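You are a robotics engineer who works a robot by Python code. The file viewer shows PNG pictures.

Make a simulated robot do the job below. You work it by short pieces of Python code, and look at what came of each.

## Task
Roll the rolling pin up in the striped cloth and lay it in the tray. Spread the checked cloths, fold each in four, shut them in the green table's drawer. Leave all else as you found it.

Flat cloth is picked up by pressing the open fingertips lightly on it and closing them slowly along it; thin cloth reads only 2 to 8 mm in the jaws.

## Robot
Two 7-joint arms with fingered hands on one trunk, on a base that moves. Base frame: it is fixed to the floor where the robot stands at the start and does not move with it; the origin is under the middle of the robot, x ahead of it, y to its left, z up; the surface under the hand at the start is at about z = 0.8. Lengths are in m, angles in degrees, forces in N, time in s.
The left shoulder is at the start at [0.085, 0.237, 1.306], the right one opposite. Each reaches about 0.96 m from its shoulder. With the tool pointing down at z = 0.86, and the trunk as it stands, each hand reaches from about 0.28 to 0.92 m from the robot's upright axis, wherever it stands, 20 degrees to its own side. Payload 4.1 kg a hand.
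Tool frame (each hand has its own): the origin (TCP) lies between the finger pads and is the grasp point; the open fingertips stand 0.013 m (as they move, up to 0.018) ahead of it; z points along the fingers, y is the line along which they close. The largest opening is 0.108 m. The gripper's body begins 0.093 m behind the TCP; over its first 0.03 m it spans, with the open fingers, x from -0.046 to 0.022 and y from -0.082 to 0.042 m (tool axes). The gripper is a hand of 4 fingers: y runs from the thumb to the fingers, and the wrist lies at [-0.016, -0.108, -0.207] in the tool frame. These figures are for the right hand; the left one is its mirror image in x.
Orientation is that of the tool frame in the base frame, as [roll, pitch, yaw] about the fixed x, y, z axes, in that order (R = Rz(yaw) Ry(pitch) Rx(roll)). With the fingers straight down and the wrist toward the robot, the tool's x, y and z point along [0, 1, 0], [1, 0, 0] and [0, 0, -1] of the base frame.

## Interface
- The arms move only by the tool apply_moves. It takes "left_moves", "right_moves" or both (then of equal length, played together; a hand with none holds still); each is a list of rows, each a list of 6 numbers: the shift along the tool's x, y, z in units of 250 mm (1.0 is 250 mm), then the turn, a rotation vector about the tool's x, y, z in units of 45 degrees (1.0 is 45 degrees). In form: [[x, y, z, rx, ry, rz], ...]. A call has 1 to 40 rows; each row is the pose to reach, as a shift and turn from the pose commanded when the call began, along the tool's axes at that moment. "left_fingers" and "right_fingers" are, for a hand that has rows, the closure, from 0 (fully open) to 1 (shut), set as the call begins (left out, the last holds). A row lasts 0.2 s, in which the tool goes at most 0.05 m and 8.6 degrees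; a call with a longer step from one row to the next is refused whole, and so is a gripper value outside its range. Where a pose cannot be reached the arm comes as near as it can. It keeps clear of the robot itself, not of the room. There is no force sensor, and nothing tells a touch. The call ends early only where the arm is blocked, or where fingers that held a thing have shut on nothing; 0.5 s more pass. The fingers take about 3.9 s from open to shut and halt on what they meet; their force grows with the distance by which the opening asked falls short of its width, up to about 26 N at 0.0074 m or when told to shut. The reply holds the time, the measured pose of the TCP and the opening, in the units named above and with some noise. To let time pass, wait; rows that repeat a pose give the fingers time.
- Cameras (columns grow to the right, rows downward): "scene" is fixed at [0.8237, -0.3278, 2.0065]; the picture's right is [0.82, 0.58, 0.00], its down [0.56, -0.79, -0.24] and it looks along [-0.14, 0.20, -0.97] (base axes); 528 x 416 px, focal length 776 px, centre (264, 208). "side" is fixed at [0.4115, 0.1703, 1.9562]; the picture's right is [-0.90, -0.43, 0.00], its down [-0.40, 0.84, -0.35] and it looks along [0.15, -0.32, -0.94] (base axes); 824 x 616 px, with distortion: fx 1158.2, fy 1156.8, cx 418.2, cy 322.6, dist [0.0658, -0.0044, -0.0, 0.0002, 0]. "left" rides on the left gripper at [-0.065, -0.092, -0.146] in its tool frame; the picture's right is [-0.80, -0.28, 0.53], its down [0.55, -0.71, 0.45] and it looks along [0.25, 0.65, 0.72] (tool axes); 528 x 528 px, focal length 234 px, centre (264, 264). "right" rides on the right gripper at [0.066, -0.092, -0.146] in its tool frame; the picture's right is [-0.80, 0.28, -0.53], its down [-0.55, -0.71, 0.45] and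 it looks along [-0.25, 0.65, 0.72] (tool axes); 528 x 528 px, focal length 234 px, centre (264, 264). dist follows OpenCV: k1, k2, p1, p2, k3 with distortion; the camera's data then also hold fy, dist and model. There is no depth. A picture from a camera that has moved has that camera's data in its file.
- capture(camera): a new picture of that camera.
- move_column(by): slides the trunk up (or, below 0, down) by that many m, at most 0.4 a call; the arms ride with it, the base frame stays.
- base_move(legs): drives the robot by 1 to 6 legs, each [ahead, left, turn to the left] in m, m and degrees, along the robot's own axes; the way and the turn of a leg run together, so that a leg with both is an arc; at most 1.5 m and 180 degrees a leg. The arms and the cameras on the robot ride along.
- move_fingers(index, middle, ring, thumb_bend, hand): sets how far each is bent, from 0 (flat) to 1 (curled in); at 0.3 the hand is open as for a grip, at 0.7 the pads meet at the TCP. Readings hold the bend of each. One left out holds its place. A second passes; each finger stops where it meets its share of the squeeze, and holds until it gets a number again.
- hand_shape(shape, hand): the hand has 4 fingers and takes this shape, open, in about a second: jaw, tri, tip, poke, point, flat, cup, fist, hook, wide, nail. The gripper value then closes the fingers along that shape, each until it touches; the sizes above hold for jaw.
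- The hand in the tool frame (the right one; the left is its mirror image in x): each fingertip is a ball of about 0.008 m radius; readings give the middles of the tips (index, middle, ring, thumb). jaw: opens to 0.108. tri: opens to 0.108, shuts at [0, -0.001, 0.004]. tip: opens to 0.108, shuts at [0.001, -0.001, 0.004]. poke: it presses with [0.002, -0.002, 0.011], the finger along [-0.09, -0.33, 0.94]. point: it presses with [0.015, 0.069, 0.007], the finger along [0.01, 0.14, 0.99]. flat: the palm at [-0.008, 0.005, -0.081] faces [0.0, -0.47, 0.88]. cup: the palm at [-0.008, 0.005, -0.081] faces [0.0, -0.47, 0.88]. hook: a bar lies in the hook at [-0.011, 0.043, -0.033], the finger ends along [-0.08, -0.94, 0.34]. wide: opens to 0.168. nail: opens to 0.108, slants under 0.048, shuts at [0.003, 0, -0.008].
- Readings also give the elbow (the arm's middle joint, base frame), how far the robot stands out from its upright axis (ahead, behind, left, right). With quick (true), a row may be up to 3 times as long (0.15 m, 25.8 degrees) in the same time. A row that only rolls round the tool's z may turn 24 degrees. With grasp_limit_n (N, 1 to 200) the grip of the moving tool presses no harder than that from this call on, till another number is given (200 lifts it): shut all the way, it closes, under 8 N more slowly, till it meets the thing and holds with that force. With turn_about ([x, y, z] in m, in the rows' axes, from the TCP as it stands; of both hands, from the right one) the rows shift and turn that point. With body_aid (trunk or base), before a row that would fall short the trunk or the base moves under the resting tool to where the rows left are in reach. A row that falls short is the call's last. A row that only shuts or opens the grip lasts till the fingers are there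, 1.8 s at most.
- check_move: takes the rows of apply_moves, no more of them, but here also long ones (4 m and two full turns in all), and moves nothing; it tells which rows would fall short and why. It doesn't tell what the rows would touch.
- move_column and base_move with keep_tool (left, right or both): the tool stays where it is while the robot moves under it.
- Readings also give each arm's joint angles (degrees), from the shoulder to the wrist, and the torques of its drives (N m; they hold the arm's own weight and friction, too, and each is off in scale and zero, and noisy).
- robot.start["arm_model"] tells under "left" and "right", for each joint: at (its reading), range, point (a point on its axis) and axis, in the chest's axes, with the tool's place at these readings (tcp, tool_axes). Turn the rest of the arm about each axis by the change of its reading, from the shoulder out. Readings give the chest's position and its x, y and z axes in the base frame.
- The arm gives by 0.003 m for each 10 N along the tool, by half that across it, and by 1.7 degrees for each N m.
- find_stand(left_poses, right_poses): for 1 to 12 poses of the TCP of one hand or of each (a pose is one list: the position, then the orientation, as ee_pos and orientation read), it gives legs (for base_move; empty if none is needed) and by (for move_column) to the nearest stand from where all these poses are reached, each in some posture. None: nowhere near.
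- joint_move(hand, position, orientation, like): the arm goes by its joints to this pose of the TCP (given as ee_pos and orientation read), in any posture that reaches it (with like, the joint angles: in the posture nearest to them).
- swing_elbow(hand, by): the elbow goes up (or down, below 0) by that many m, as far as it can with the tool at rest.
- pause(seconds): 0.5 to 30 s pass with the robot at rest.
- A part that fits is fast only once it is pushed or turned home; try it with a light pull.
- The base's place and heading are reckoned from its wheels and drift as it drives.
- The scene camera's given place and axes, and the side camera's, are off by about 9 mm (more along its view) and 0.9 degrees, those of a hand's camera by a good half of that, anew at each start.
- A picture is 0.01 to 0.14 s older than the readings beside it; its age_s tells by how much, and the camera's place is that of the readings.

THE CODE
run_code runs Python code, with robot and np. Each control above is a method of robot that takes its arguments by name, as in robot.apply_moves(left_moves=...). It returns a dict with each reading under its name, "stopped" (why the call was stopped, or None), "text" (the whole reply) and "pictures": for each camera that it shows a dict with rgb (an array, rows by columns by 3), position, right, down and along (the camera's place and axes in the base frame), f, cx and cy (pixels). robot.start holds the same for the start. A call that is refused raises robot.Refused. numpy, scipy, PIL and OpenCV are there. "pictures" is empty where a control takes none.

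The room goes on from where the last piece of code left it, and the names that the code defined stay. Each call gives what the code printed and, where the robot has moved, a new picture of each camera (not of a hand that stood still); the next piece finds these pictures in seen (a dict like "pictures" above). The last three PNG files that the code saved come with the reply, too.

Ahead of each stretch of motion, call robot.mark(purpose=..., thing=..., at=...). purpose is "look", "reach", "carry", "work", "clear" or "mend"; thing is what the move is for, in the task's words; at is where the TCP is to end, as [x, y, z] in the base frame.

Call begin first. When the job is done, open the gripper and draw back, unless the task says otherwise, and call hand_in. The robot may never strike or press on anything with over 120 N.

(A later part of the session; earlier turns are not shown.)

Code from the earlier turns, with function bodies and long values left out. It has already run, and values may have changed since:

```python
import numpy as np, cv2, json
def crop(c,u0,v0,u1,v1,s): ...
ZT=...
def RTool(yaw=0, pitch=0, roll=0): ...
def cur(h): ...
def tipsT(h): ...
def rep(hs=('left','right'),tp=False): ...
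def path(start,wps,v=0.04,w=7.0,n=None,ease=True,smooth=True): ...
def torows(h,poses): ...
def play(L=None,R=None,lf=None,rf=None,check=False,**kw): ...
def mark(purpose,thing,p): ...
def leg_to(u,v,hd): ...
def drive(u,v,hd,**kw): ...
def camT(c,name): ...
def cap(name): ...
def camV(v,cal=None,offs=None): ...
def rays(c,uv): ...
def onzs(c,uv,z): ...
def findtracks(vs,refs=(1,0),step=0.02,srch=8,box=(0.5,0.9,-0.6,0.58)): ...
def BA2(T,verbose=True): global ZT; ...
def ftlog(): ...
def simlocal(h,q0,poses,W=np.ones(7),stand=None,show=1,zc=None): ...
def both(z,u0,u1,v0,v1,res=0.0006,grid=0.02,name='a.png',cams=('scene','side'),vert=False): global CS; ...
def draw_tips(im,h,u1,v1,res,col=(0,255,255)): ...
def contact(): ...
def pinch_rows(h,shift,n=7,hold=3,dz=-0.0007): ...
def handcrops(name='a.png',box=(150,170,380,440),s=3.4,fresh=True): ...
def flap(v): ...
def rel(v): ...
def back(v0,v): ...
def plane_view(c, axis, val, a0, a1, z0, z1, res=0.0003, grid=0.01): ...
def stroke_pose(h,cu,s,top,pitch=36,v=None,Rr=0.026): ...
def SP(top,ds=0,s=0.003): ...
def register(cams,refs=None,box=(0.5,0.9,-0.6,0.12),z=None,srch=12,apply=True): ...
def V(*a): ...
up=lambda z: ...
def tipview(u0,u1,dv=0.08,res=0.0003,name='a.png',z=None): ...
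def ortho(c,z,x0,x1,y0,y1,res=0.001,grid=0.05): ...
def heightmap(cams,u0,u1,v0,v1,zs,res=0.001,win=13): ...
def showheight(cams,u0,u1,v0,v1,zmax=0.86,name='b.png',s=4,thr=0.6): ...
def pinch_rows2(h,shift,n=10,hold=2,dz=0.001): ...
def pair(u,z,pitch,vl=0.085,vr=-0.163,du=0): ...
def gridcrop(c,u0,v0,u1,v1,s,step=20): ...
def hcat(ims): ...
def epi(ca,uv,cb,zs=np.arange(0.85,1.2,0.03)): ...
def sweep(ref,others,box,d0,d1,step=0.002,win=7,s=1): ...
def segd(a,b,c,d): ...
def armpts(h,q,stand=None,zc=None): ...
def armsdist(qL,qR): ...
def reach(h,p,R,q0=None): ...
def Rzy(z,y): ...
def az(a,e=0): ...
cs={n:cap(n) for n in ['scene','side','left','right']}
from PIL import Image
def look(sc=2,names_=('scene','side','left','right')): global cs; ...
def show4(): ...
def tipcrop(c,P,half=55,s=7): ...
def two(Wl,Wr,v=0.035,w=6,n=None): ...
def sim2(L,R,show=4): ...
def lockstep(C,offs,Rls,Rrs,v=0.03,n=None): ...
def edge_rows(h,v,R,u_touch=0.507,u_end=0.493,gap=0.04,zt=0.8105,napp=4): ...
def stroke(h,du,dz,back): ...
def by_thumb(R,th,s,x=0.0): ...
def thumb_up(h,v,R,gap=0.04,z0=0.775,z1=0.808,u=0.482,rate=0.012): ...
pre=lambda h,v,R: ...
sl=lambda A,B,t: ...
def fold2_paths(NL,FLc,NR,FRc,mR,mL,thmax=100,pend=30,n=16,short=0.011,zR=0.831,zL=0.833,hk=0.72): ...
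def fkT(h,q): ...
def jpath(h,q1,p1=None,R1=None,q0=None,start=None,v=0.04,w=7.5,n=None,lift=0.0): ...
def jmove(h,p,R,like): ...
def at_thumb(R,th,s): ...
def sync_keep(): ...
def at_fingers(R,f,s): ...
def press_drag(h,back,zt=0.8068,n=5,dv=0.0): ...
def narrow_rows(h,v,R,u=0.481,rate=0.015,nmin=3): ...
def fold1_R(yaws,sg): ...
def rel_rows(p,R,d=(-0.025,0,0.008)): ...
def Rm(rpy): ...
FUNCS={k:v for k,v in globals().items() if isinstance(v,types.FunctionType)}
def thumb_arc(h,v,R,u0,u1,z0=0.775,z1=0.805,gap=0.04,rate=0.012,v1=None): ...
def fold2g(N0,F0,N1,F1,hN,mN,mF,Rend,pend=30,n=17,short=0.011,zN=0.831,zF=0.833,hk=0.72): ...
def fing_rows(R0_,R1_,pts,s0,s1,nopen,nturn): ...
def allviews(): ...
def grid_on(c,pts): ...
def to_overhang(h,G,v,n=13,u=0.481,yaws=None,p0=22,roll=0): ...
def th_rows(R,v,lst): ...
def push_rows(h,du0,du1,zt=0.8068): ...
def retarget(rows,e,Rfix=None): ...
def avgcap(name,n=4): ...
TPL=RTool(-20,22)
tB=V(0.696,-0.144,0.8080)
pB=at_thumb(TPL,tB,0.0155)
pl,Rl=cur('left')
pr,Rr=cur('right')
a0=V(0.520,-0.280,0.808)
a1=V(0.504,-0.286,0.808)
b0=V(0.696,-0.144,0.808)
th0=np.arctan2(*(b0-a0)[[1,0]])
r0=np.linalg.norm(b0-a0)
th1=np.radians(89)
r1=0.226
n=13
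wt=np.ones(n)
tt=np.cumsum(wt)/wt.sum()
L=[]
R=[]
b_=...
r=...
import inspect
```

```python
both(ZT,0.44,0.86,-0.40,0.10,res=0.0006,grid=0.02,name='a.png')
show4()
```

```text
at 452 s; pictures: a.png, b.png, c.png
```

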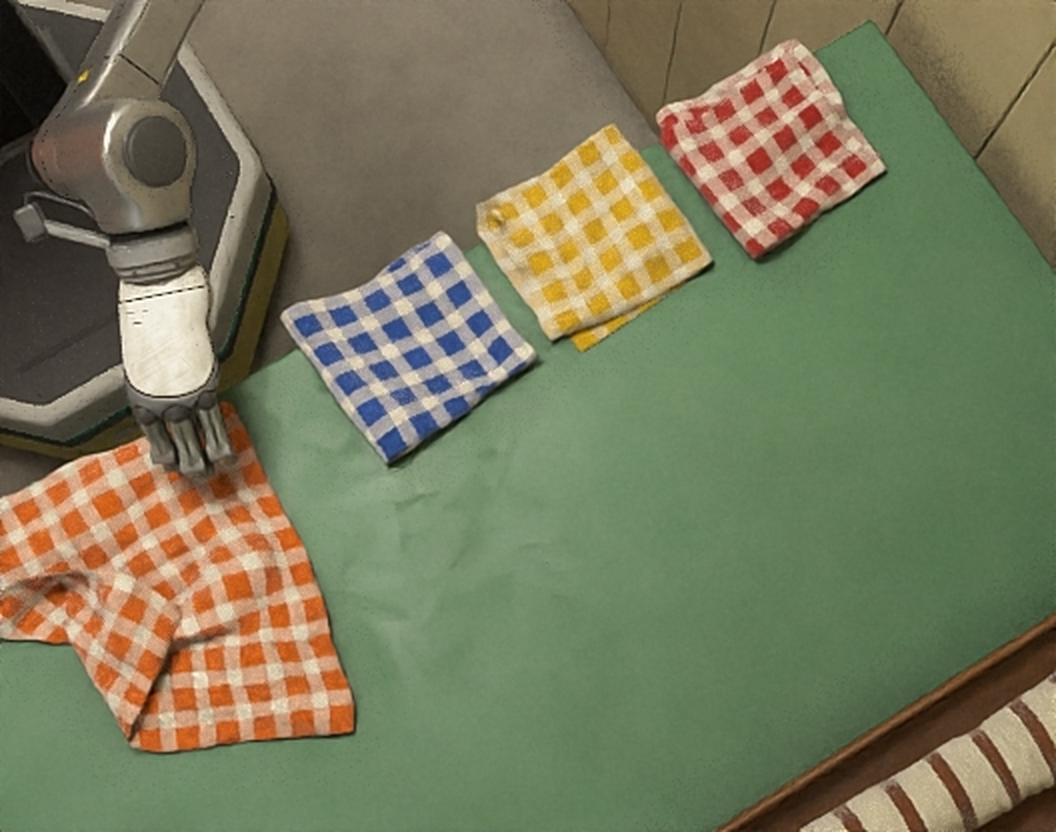

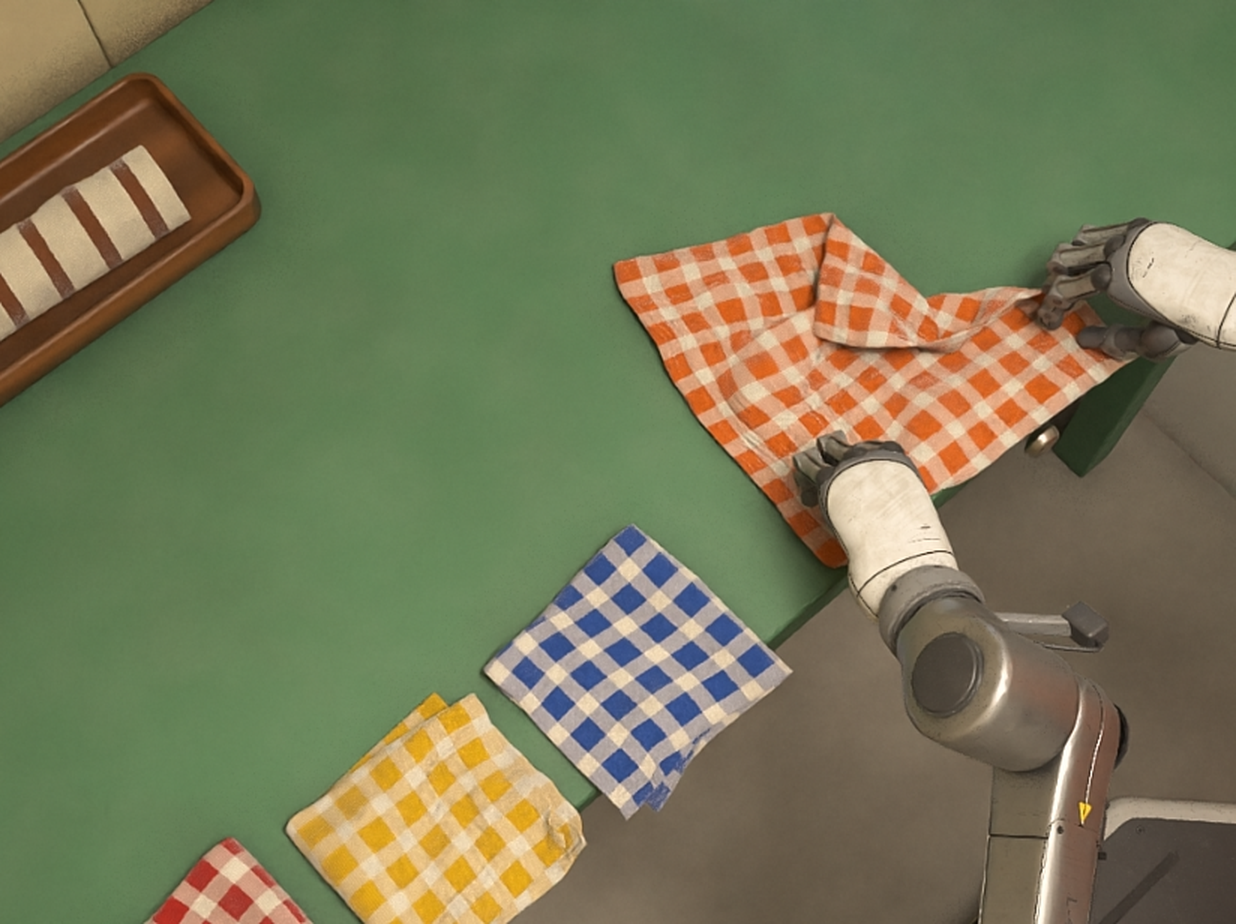

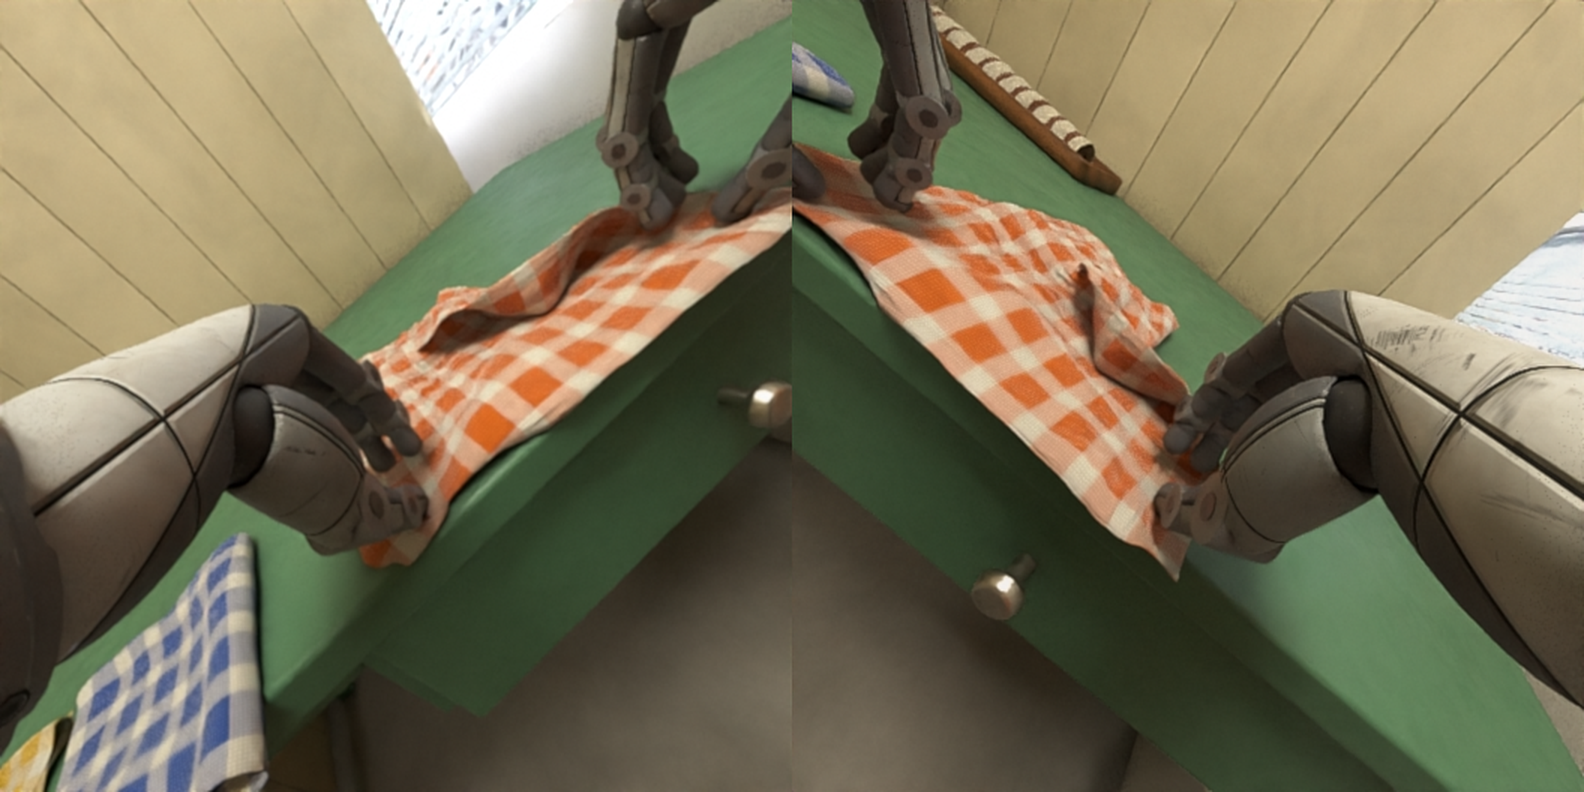

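```python
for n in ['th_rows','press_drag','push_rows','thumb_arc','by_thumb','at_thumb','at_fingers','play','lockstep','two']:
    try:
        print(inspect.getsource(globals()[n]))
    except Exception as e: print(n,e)
look()
register([cs['left'],cs['right']],refs=[cs['side']],box=(0.5,0.66,-0.3,0.2),apply=False)
register([cs['left']],refs=[cs['side']],box=(0.5,0.66,-0.3,0.2),apply=False)
register([cs['right']],refs=[cs['side']],box=(0.5,0.66,-0.3,0.2),apply=False)
tl=tipsT('left'); tr=tipsT('right')
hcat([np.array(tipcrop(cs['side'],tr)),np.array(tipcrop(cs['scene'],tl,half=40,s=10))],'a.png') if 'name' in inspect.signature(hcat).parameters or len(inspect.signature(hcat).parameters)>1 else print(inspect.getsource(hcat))
both(ZT,0.44,0.86,-0.40,0.10,res=0.0006,grid=0.02,name='b.png')
```

```text
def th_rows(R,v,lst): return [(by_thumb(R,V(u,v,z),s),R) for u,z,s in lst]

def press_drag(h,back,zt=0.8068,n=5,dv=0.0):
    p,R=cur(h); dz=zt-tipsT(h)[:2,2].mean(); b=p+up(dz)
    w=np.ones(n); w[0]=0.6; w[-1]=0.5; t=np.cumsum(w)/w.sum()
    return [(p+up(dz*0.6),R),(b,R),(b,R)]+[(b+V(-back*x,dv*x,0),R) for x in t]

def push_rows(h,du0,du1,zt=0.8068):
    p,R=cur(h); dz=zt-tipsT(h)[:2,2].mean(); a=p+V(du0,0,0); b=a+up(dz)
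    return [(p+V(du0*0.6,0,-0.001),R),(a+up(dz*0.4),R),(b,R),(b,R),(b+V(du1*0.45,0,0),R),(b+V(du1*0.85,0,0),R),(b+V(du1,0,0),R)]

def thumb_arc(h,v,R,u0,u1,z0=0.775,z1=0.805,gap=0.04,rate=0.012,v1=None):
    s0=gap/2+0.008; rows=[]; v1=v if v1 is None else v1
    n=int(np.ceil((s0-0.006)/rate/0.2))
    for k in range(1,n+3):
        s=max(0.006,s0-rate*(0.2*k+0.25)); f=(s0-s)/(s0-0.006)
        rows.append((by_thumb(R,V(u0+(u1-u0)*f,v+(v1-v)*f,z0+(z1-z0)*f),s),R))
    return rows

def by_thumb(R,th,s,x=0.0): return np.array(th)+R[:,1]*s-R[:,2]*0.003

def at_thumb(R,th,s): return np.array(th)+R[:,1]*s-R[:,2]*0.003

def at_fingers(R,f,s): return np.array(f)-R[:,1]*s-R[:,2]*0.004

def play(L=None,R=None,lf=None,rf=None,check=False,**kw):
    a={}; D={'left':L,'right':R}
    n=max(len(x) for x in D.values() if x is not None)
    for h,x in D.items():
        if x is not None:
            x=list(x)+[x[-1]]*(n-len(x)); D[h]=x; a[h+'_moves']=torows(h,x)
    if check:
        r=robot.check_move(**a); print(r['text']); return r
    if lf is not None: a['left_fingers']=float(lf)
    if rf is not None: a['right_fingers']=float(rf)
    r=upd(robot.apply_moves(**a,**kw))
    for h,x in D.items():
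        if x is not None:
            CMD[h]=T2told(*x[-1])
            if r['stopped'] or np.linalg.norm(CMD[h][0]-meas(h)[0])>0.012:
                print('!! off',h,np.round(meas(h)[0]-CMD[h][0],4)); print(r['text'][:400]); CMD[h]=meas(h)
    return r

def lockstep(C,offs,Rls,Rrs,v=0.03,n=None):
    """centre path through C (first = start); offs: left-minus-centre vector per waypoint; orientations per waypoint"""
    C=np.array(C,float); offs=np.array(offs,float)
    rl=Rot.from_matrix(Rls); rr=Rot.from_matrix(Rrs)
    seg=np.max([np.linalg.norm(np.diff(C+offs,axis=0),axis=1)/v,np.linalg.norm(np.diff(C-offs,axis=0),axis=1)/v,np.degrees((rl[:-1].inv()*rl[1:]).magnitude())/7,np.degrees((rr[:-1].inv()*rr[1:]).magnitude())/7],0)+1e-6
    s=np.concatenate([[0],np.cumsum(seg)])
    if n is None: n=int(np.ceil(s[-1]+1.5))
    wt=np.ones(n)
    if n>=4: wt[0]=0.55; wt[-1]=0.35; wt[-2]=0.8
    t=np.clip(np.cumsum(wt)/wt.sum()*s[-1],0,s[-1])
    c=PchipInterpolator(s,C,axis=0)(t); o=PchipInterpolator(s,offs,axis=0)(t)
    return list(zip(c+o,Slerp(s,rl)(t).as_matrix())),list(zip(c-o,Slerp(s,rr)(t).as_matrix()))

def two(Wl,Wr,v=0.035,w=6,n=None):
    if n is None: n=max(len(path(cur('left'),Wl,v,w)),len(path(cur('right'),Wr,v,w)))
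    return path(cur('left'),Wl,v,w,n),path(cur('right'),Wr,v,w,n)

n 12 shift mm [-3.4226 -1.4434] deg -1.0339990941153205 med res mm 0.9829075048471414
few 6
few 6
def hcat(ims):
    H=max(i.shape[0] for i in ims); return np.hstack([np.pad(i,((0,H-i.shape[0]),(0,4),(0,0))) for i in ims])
at 452 s; pictures: b.png
```

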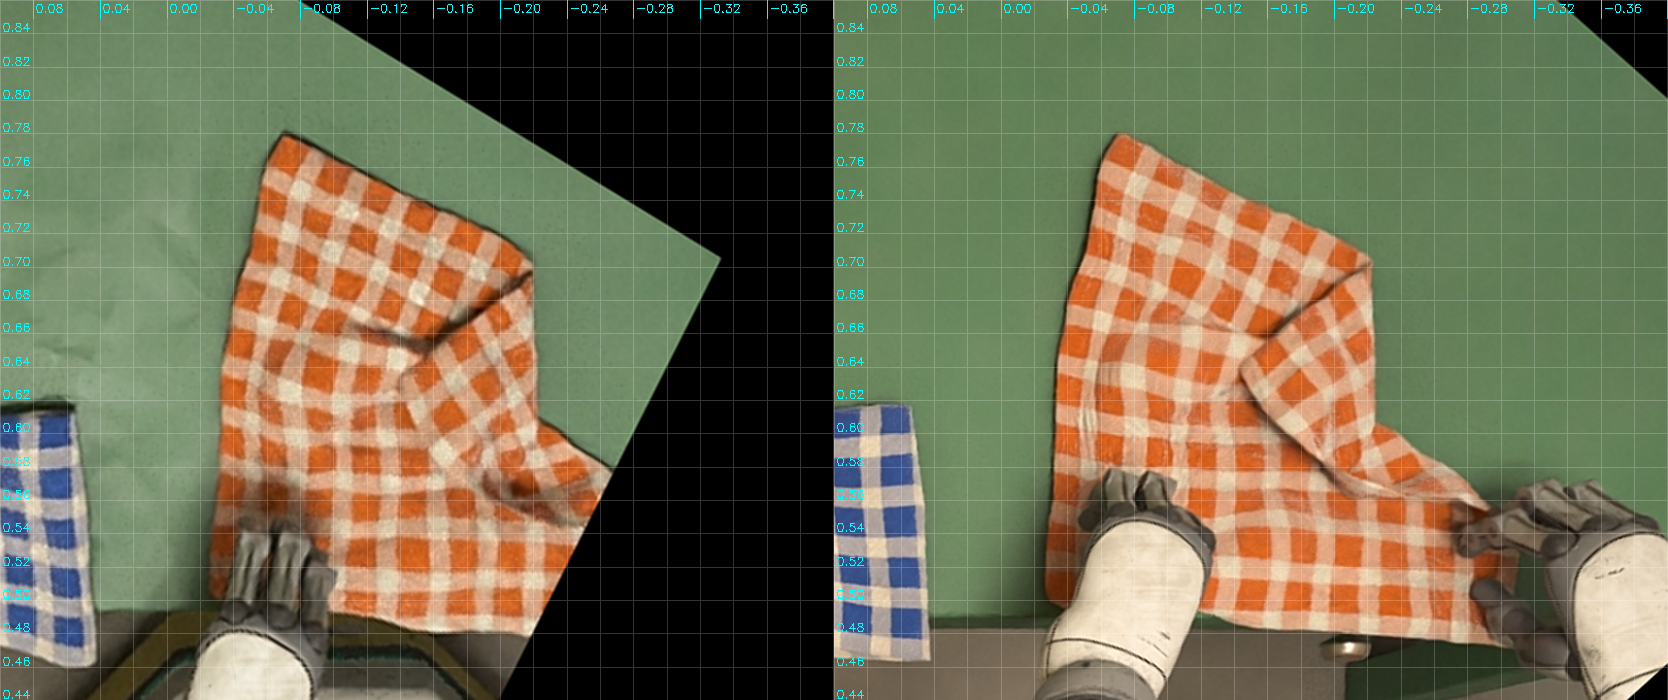

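```python
ims=[]
for c,t_,hf,s_ in (('side',tr,55,7),('scene',tl,40,10)):
    o=tipcrop(cs[c],t_,half=hf,s=s_); ims.append(np.array(o))
Image.fromarray(hcat(ims)).save('a.png')
Image.fromarray(hcat([ortho(cs['left'],ZT,0.44,0.60,-0.20,0.06,0.0003,0.01),ortho(cs['right'],ZT,0.44,0.60,-0.36,-0.10,0.0003,0.01)])).save('b.png')
print(tl,tr)
```

```text
[[ 0.5334 -0.079   0.8214]
 [ 0.5387 -0.0611  0.8217]
 [ 0.5445 -0.0436  0.826 ]
 [ 0.5078 -0.0598  0.8115]] [[ 0.5307 -0.2705  0.821 ]
 [ 0.536  -0.2881  0.821 ]
 [ 0.5381 -0.3063  0.825 ]
 [ 0.5046 -0.2861  0.8103]]
at 452 s; pictures: a.png, b.png
```

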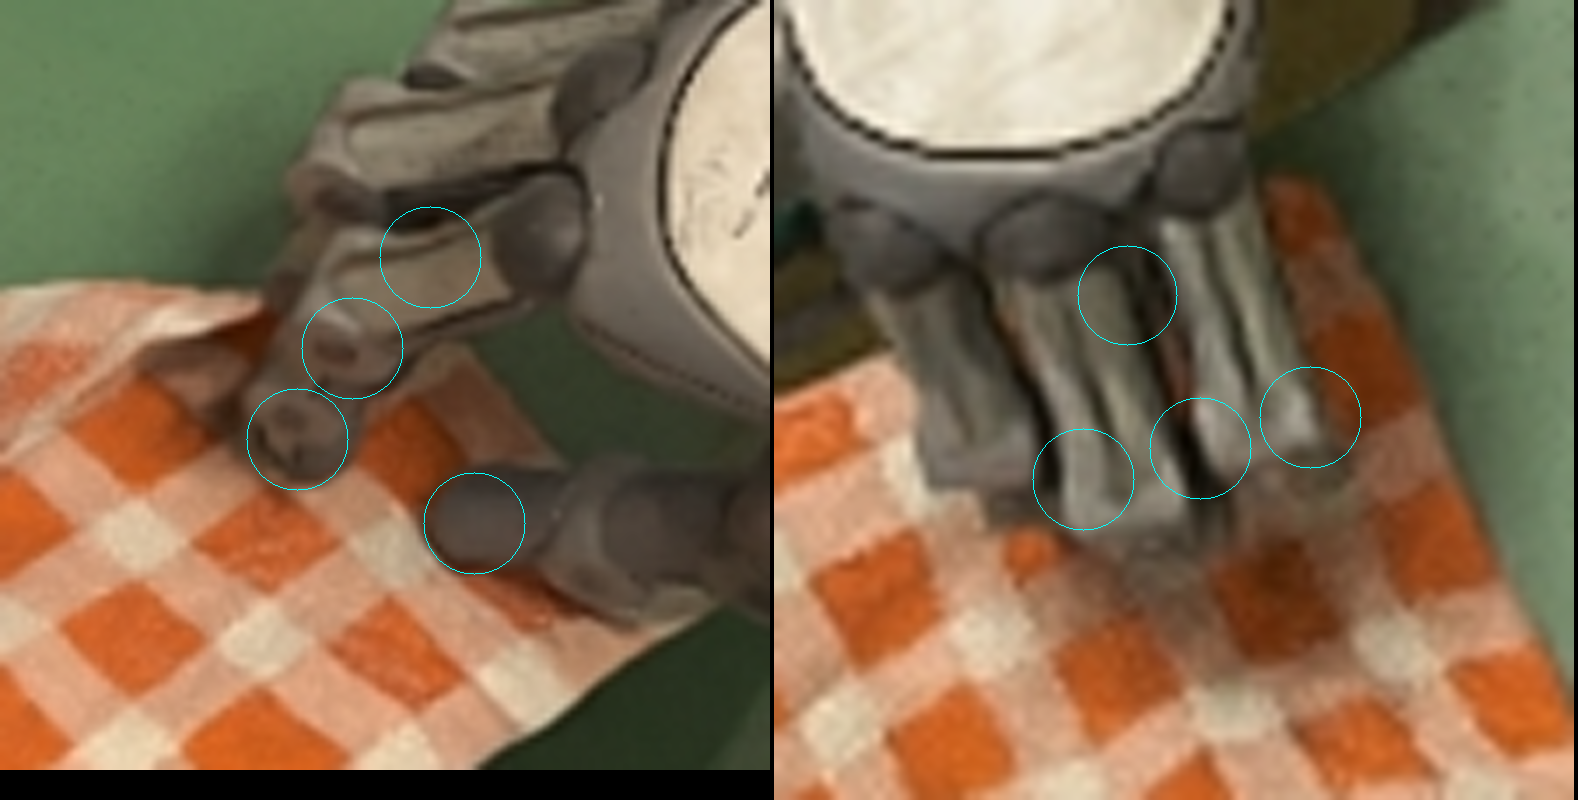

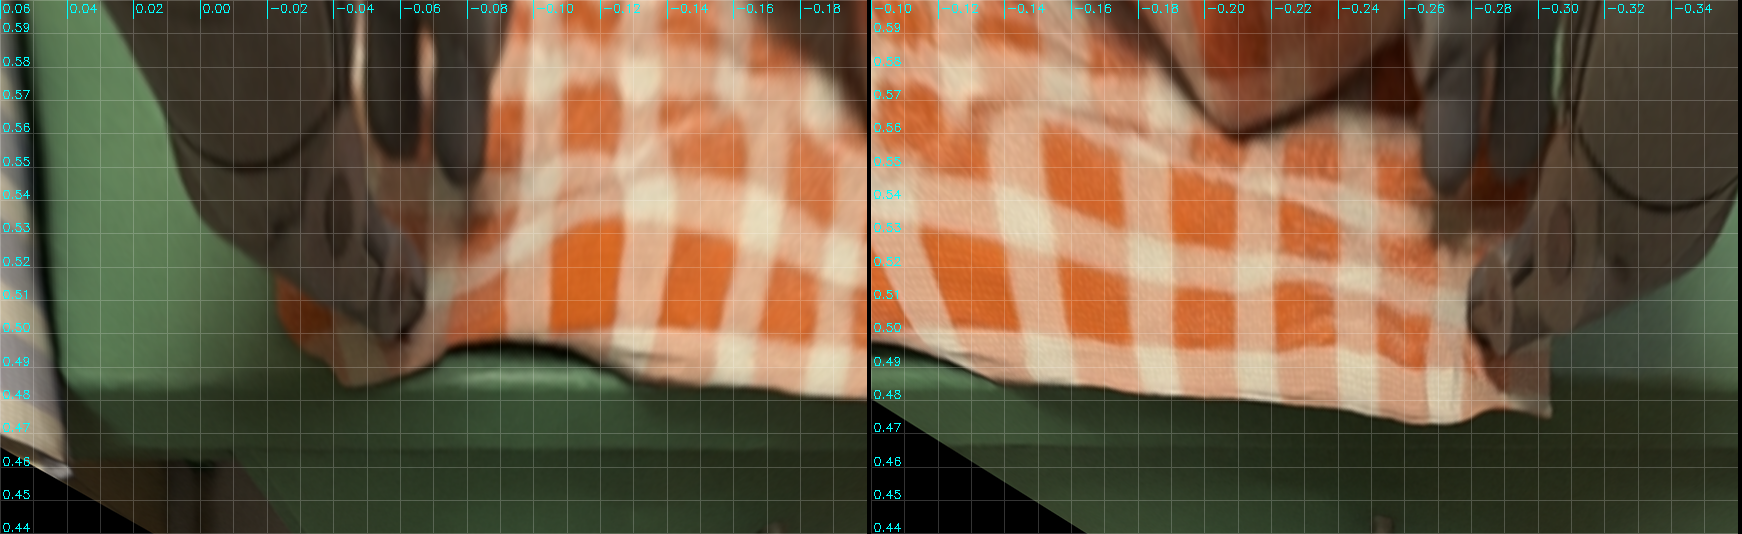

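```python
GL=RTool(-24,60,-3); GR=RTool(22,60,3)
def to_overhang2(h,G,v,yaws,roll,uend=0.486,zend=0.7535,n=13,p0=22):
    p,R=cur(h); s0=0.016; th=p-R[:,1]*s0+R[:,2]*0.003
    Rs=[RTool(y,p0+(60-p0)*t,roll*t) for y,t in zip(yaws,(0.08,0.5,0.85))]
    a=(by_thumb(R,V(th[0]-0.001,th[1],0.819),0.018),R)
    W=[(by_thumb(Rs[0],V(th[0]-0.010,th[1],0.828),0.021),Rs[0]),
       (by_thumb(Rs[1],V(0.455,(th[1]+v)/2,0.822),0.028),Rs[1]),
       (by_thumb(Rs[2],V(0.438,v,0.792),0.035),Rs[2]),
       (by_thumb(G,V(0.448,v,0.758),0.04),G),
       (by_thumb(G,V(uend,v,zend),0.04),G)]
    return [a]+path(a,W,v=0.022,w=6.5,n=n)
Lr=to_overhang2('left',GL,-0.042,(-20,-32,-29),-3)
Rr_=to_overhang2('right',GR,-0.285,(16,25,24),3,uend=0.478)
sim2(Lr,Rr_,show=2)
for k,(p,R_) in enumerate(Lr):
    s=min(0.04,0.016+0.014*0.2*(k+1)); print(k,np.round(p-R_[:,1]*s+R_[:,2]*0.003,3),np.round(p+R_[:,1]*s+R_[:,2]*0.004,3))
r=play(Lr,Rr_,check=True)
```

```text
0 [ 0.521 -0.065  0.829] err 0.000 [  8  24 -49 108 -19 -47  49] elb [0.114 0.238 0.947]
2 [ 0.507 -0.066  0.841] err 0.000 [  3  25 -48 109 -25 -39  50] elb [0.084 0.244 0.945]
4 [ 0.484 -0.063  0.842] err 0.000 [ -3  26 -44 108 -31 -22  51] elb [0.041 0.252 0.945]
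6 [ 0.466 -0.059  0.841] err 0.000 [-11  21 -35 104 -37  -2  49] elb [-0.012  0.22   0.937]
8 [ 0.454 -0.051  0.822] err 0.000 [-18   7 -23  95 -38  20  39] elb [-0.057  0.138  0.929]
10 [ 0.466 -0.049  0.793] err 0.000 [-18  -2 -16  84 -34  32  28] elb [-0.046  0.079  0.926]
12 [ 0.496 -0.049  0.79 ] err 0.000 [-13  -2 -15  80 -33  32  28] elb [-0.017  0.08   0.921]
13 [ 0.502 -0.049  0.79 ] err 0.000 [-13  -2 -15  80 -33  32  28] elb [-0.011  0.08   0.92 ]
0 [ 0.518 -0.282  0.829] err 0.000 [  2  30 -43 111 -19 -46  52] elb [ 0.085 -0.547  0.959]
2 [ 0.505 -0.28   0.841] err 0.000 [ -2  31 -42 112 -24 -37  53] elb [ 0.058 -0.554  0.961]
4 [ 0.485 -0.278  0.842] err 0.000 [ -9  29 -37 110 -32 -20  54] elb [ 0.01  -0.543  0.956]
6 [ 0.468 -0.278  0.841] err 0.000 [-16  21 -28 105 -39  -1  52] elb [-0.039 -0.498  0.945]
8 [ 0.455 -0.278  0.825] err 0.000 [-21   9 -17  97 -40  20  42] elb [-0.07  -0.418  0.934]
10 [ 0.462 -0.279  0.796] err 0.000 [-19   2 -12  86 -35  33  33] elb [-0.055 -0.375  0.928]
12 [ 0.489 -0.279  0.79 ] err 0.000 [-15   1 -10  82 -34  34  32] elb [-0.027 -0.373  0.922]
13 [ 0.494 -0.279  0.79 ] err 0.000 [-14   1 -10  81 -34  34  32] elb [-0.022 -0.373  0.921]
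min arm dist 0.228
0 [ 0.506 -0.06   0.819] [ 0.539 -0.072  0.832]
1 [ 0.5   -0.059  0.825] [ 0.537 -0.073  0.842]
2 [ 0.488 -0.058  0.827] [ 0.528 -0.075  0.849]
3 [ 0.476 -0.056  0.825] [ 0.518 -0.076  0.853]
4 [ 0.464 -0.053  0.822] [ 0.508 -0.076  0.857]
5 [ 0.454 -0.05   0.819] [ 0.498 -0.076  0.86 ]
6 [ 0.446 -0.047  0.814] [ 0.49  -0.074  0.863]
7 [ 0.438 -0.043  0.802] [ 0.482 -0.068  0.859]
8 [ 0.435 -0.041  0.788] [ 0.477 -0.064  0.853]
9 [ 0.44  -0.041  0.771] [ 0.479 -0.061  0.838]
10 [ 0.45  -0.042  0.757] [ 0.487 -0.059  0.826]
11 [ 0.467 -0.042  0.754] [ 0.504 -0.059  0.823]
12 [ 0.48  -0.042  0.754] [ 0.517 -0.059  0.822]
13 [ 0.486 -0.042  0.754] [ 0.523 -0.059  0.822]
every row is in reach
left fingertips at the last pose, as now bent (base frame): [[0.44, -0.263, 0.801], [0.454, -0.251, 0.8], [0.466, -0.237, 0.803], [0.436, -0.246, 0.774]]
right fingertips at the last pose, as now bent (base frame): [[0.353, -0.45, 0.801], [0.354, -0.468, 0.801], [0.351, -0.486, 0.802], [0.337, -0.458, 0.775]]
at 452 s; pictures: scene, side
```

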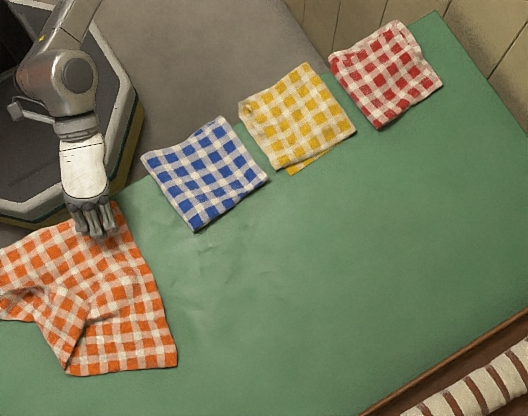

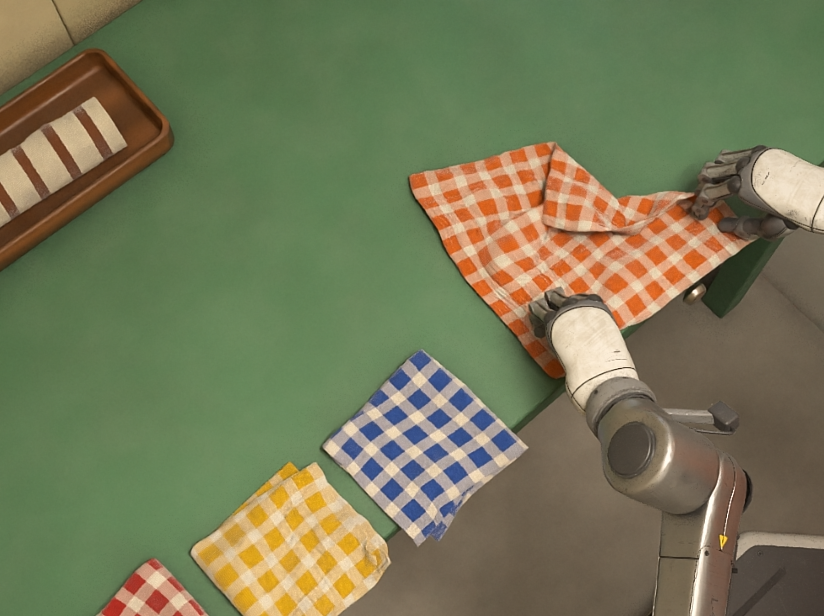

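```python
mark('reach','orange checked cloth',Lr[-1][0])
r=play(Lr,Rr_,lf=0.39,rf=0.39); print(r['stopped']); rep(tp=True)
look()
Image.fromarray(np.hstack([cv2.resize(cs[k]['rgb'],None,fx=1.7,fy=1.7,interpolation=cv2.INTER_CUBIC) for k in ('left','right')])).save('c.png')
both(ZT,0.44,0.62,-0.36,0.06,res=0.0005,grid=0.02,name='b.png')
```

```text
None
t 455.2 stand [-0.026 -0.135  0.337] chest z 1.3007
left p [ 0.5018 -0.0498  0.7904] err mm [-0.1 -0.9  0.8] deg [ 0.   0.  -0.1] gap 0.0658 bend [0.45, 0.46, 0.46, 0.46] elb [-0.011  0.091  0.92 ]
   q [-12.7, -0.4, -17.6, 80.8, -28.5, 30.2, 24.5] tq [5.57, -2.99, -0.51, 8.66, -0.74, 1.03, 0.14]
   tips [[-0.0095, 0.0405, 0.0046], [0.0109, 0.0412, 0.0042], [0.0282, 0.0413, -0.0001], [0.0035, -0.0418, 0.003]] z [0.8234 0.8237 0.8255 0.7526]
right p [ 0.4939 -0.2795  0.7897] err mm [-0.3 -0.9  0.1] deg [0.1 0.1 0. ] gap 0.0635 bend [0.46, 0.46, 0.46, 0.48] elb [-0.023 -0.38   0.922]
   q [-14.8, 2.0, -11.8, 82.2, -30.7, 33.3, 29.5] tq [3.25, -0.81, 0.23, 6.73, -0.75, 1.17, -0.03]
   tips [[0.0087, 0.0411, 0.0042], [-0.0102, 0.04, 0.0039], [-0.0281, 0.041, -0.0006], [-0.0041, -0.0405, 0.0026]] z [0.8234 0.8221 0.8247 0.7532]
at 455 s; pictures: scene, right, left, side, c.png, b.png
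```

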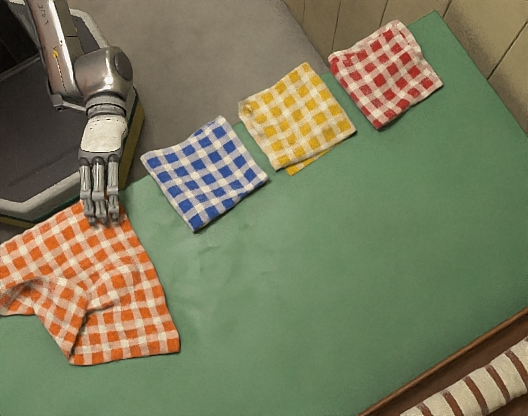

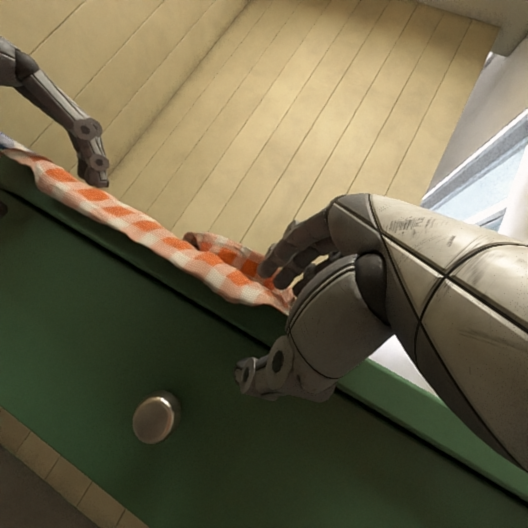

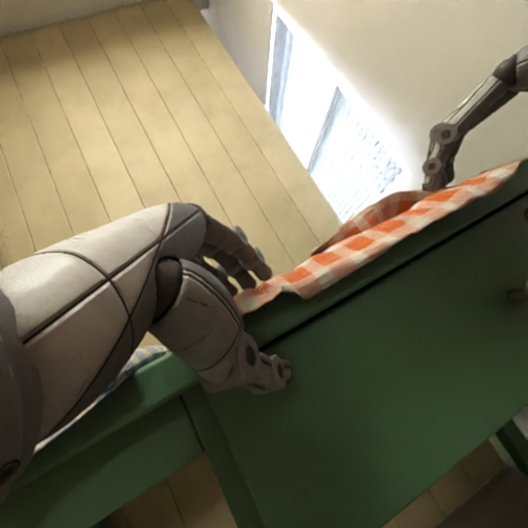

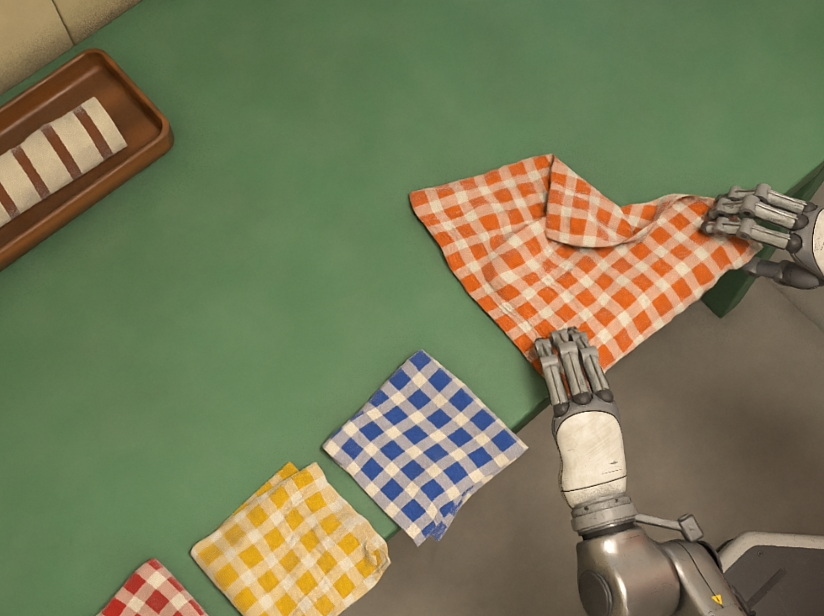

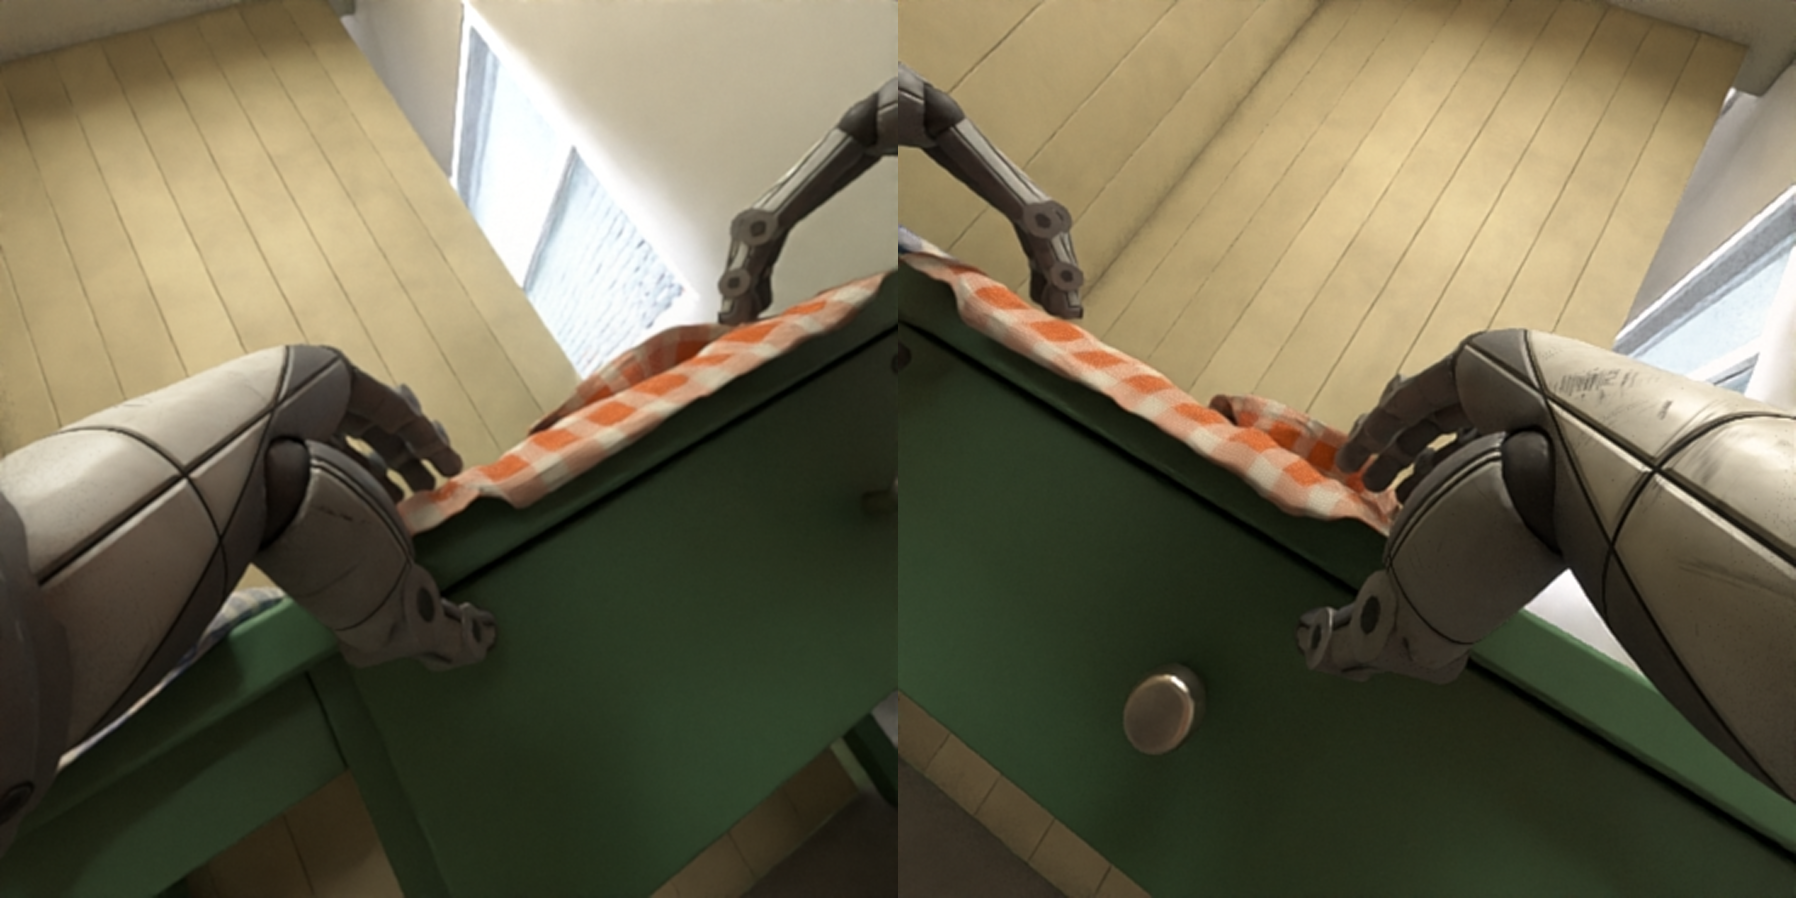

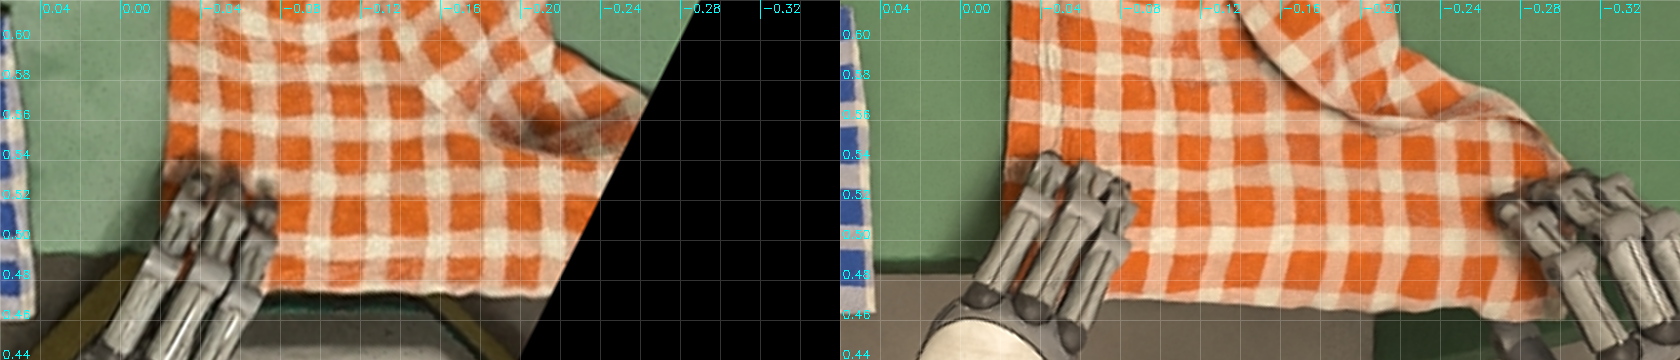

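```python
a=ortho(avgcap('scene'),ZT-0.004,0.44,0.56,-0.14,0.02,0.0002,0.01); b=ortho(avgcap('side'),ZT-0.004,0.44,0.56,-0.14,0.02,0.0002,0.01)
Image.fromarray(hcat([a,b])).save('a.png')
a=plane_view(cs['left'],'u',0.473,-0.16,0.02,0.75,0.84,0.0002); b=plane_view(cs['right'],'u',0.473,-0.16,0.02,0.75,0.84,0.0002)
a2=plane_view(cs['left'],'u',0.465,-0.33,-0.15,0.75,0.84,0.0002); b2=plane_view(cs['right'],'u',0.465,-0.33,-0.15,0.75,0.84,0.0002)
Image.fromarray(np.vstack([hcat([a,b]),hcat([a2,b2])])).save('b.png')
Image.fromarray(hcat([crop(cs['left'],210,250,330,340,7),crop(cs['right'],0,120,90,210,7)])).save('c.png')
```

```text
Traceback (most recent call last):
  File "code221", line 5, in <module>
    Image.fromarray(np.vstack([hcat([a,b]),hcat([a2,b2])])).save('b.png')
                    ~~~~~~~~~^^^^^^^^^^^^^^^^^^^^^^^^^^^^^
ValueError: all the input array dimensions except for the concatenation axis must match exactly, but along dimension 1, the array at index 0 has size 1808 and the array at index 1 has size 1810
at 455 s; pictures: a.png
```

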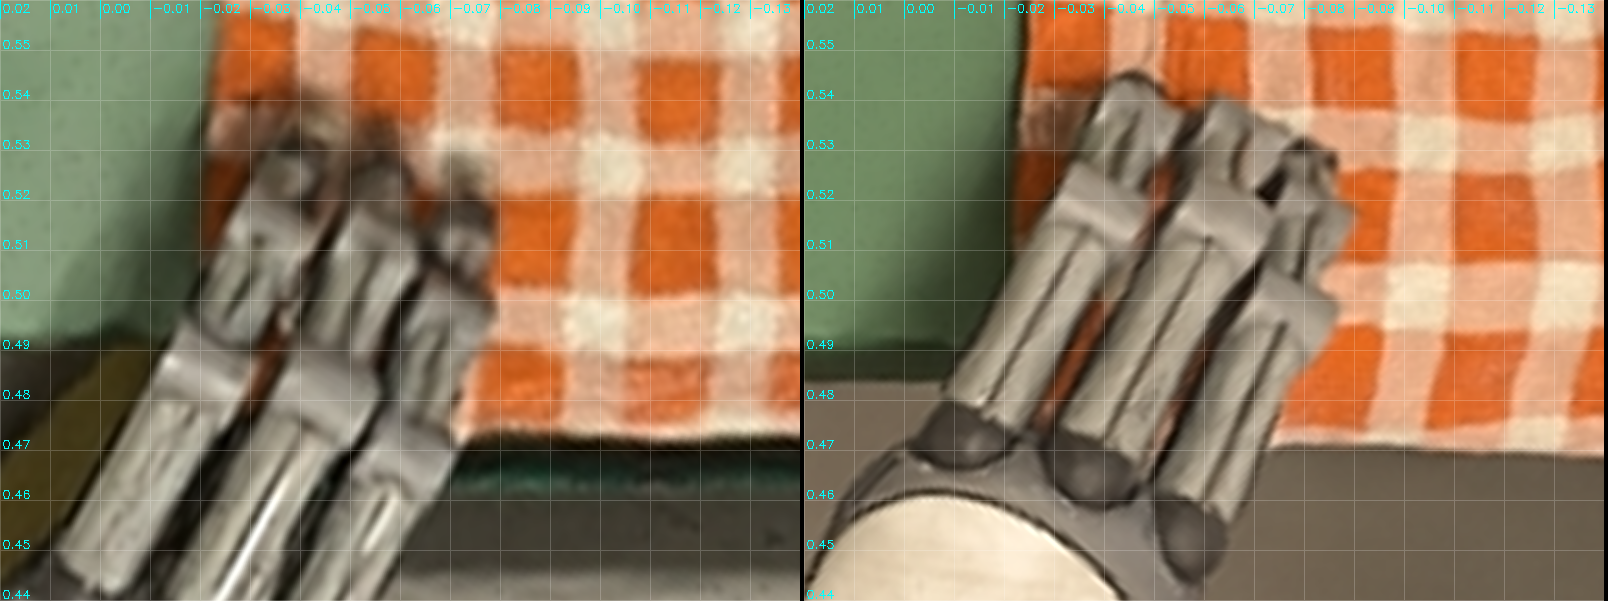

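```python
def vcat(ims):
    W_=max(i.shape[1] for i in ims); return np.vstack([np.pad(i,((0,4),(0,W_-i.shape[1]),(0,0))) for i in ims])
a=plane_view(cs['left'],'u',0.473,-0.16,0.02,0.75,0.84,0.0002); b=plane_view(cs['right'],'u',0.473,-0.16,0.02,0.75,0.84,0.0002)
a2=plane_view(cs['left'],'u',0.465,-0.33,-0.15,0.75,0.84,0.0002); b2=plane_view(cs['right'],'u',0.465,-0.33,-0.15,0.75,0.84,0.0002)
Image.fromarray(vcat([hcat([a,b]),hcat([a2,b2])])).save('b.png')
Image.fromarray(hcat([crop(avgcap('left'),210,250,330,340,7),crop(avgcap('right'),0,120,90,210,7)])).save('c.png')
print(cs['left']['position'],cs['right']['position'])
```

```text
[ 0.3163 -0.0326  0.786 ] [ 0.3173 -0.2903  0.7869]
at 455 s; pictures: b.png, c.png
```

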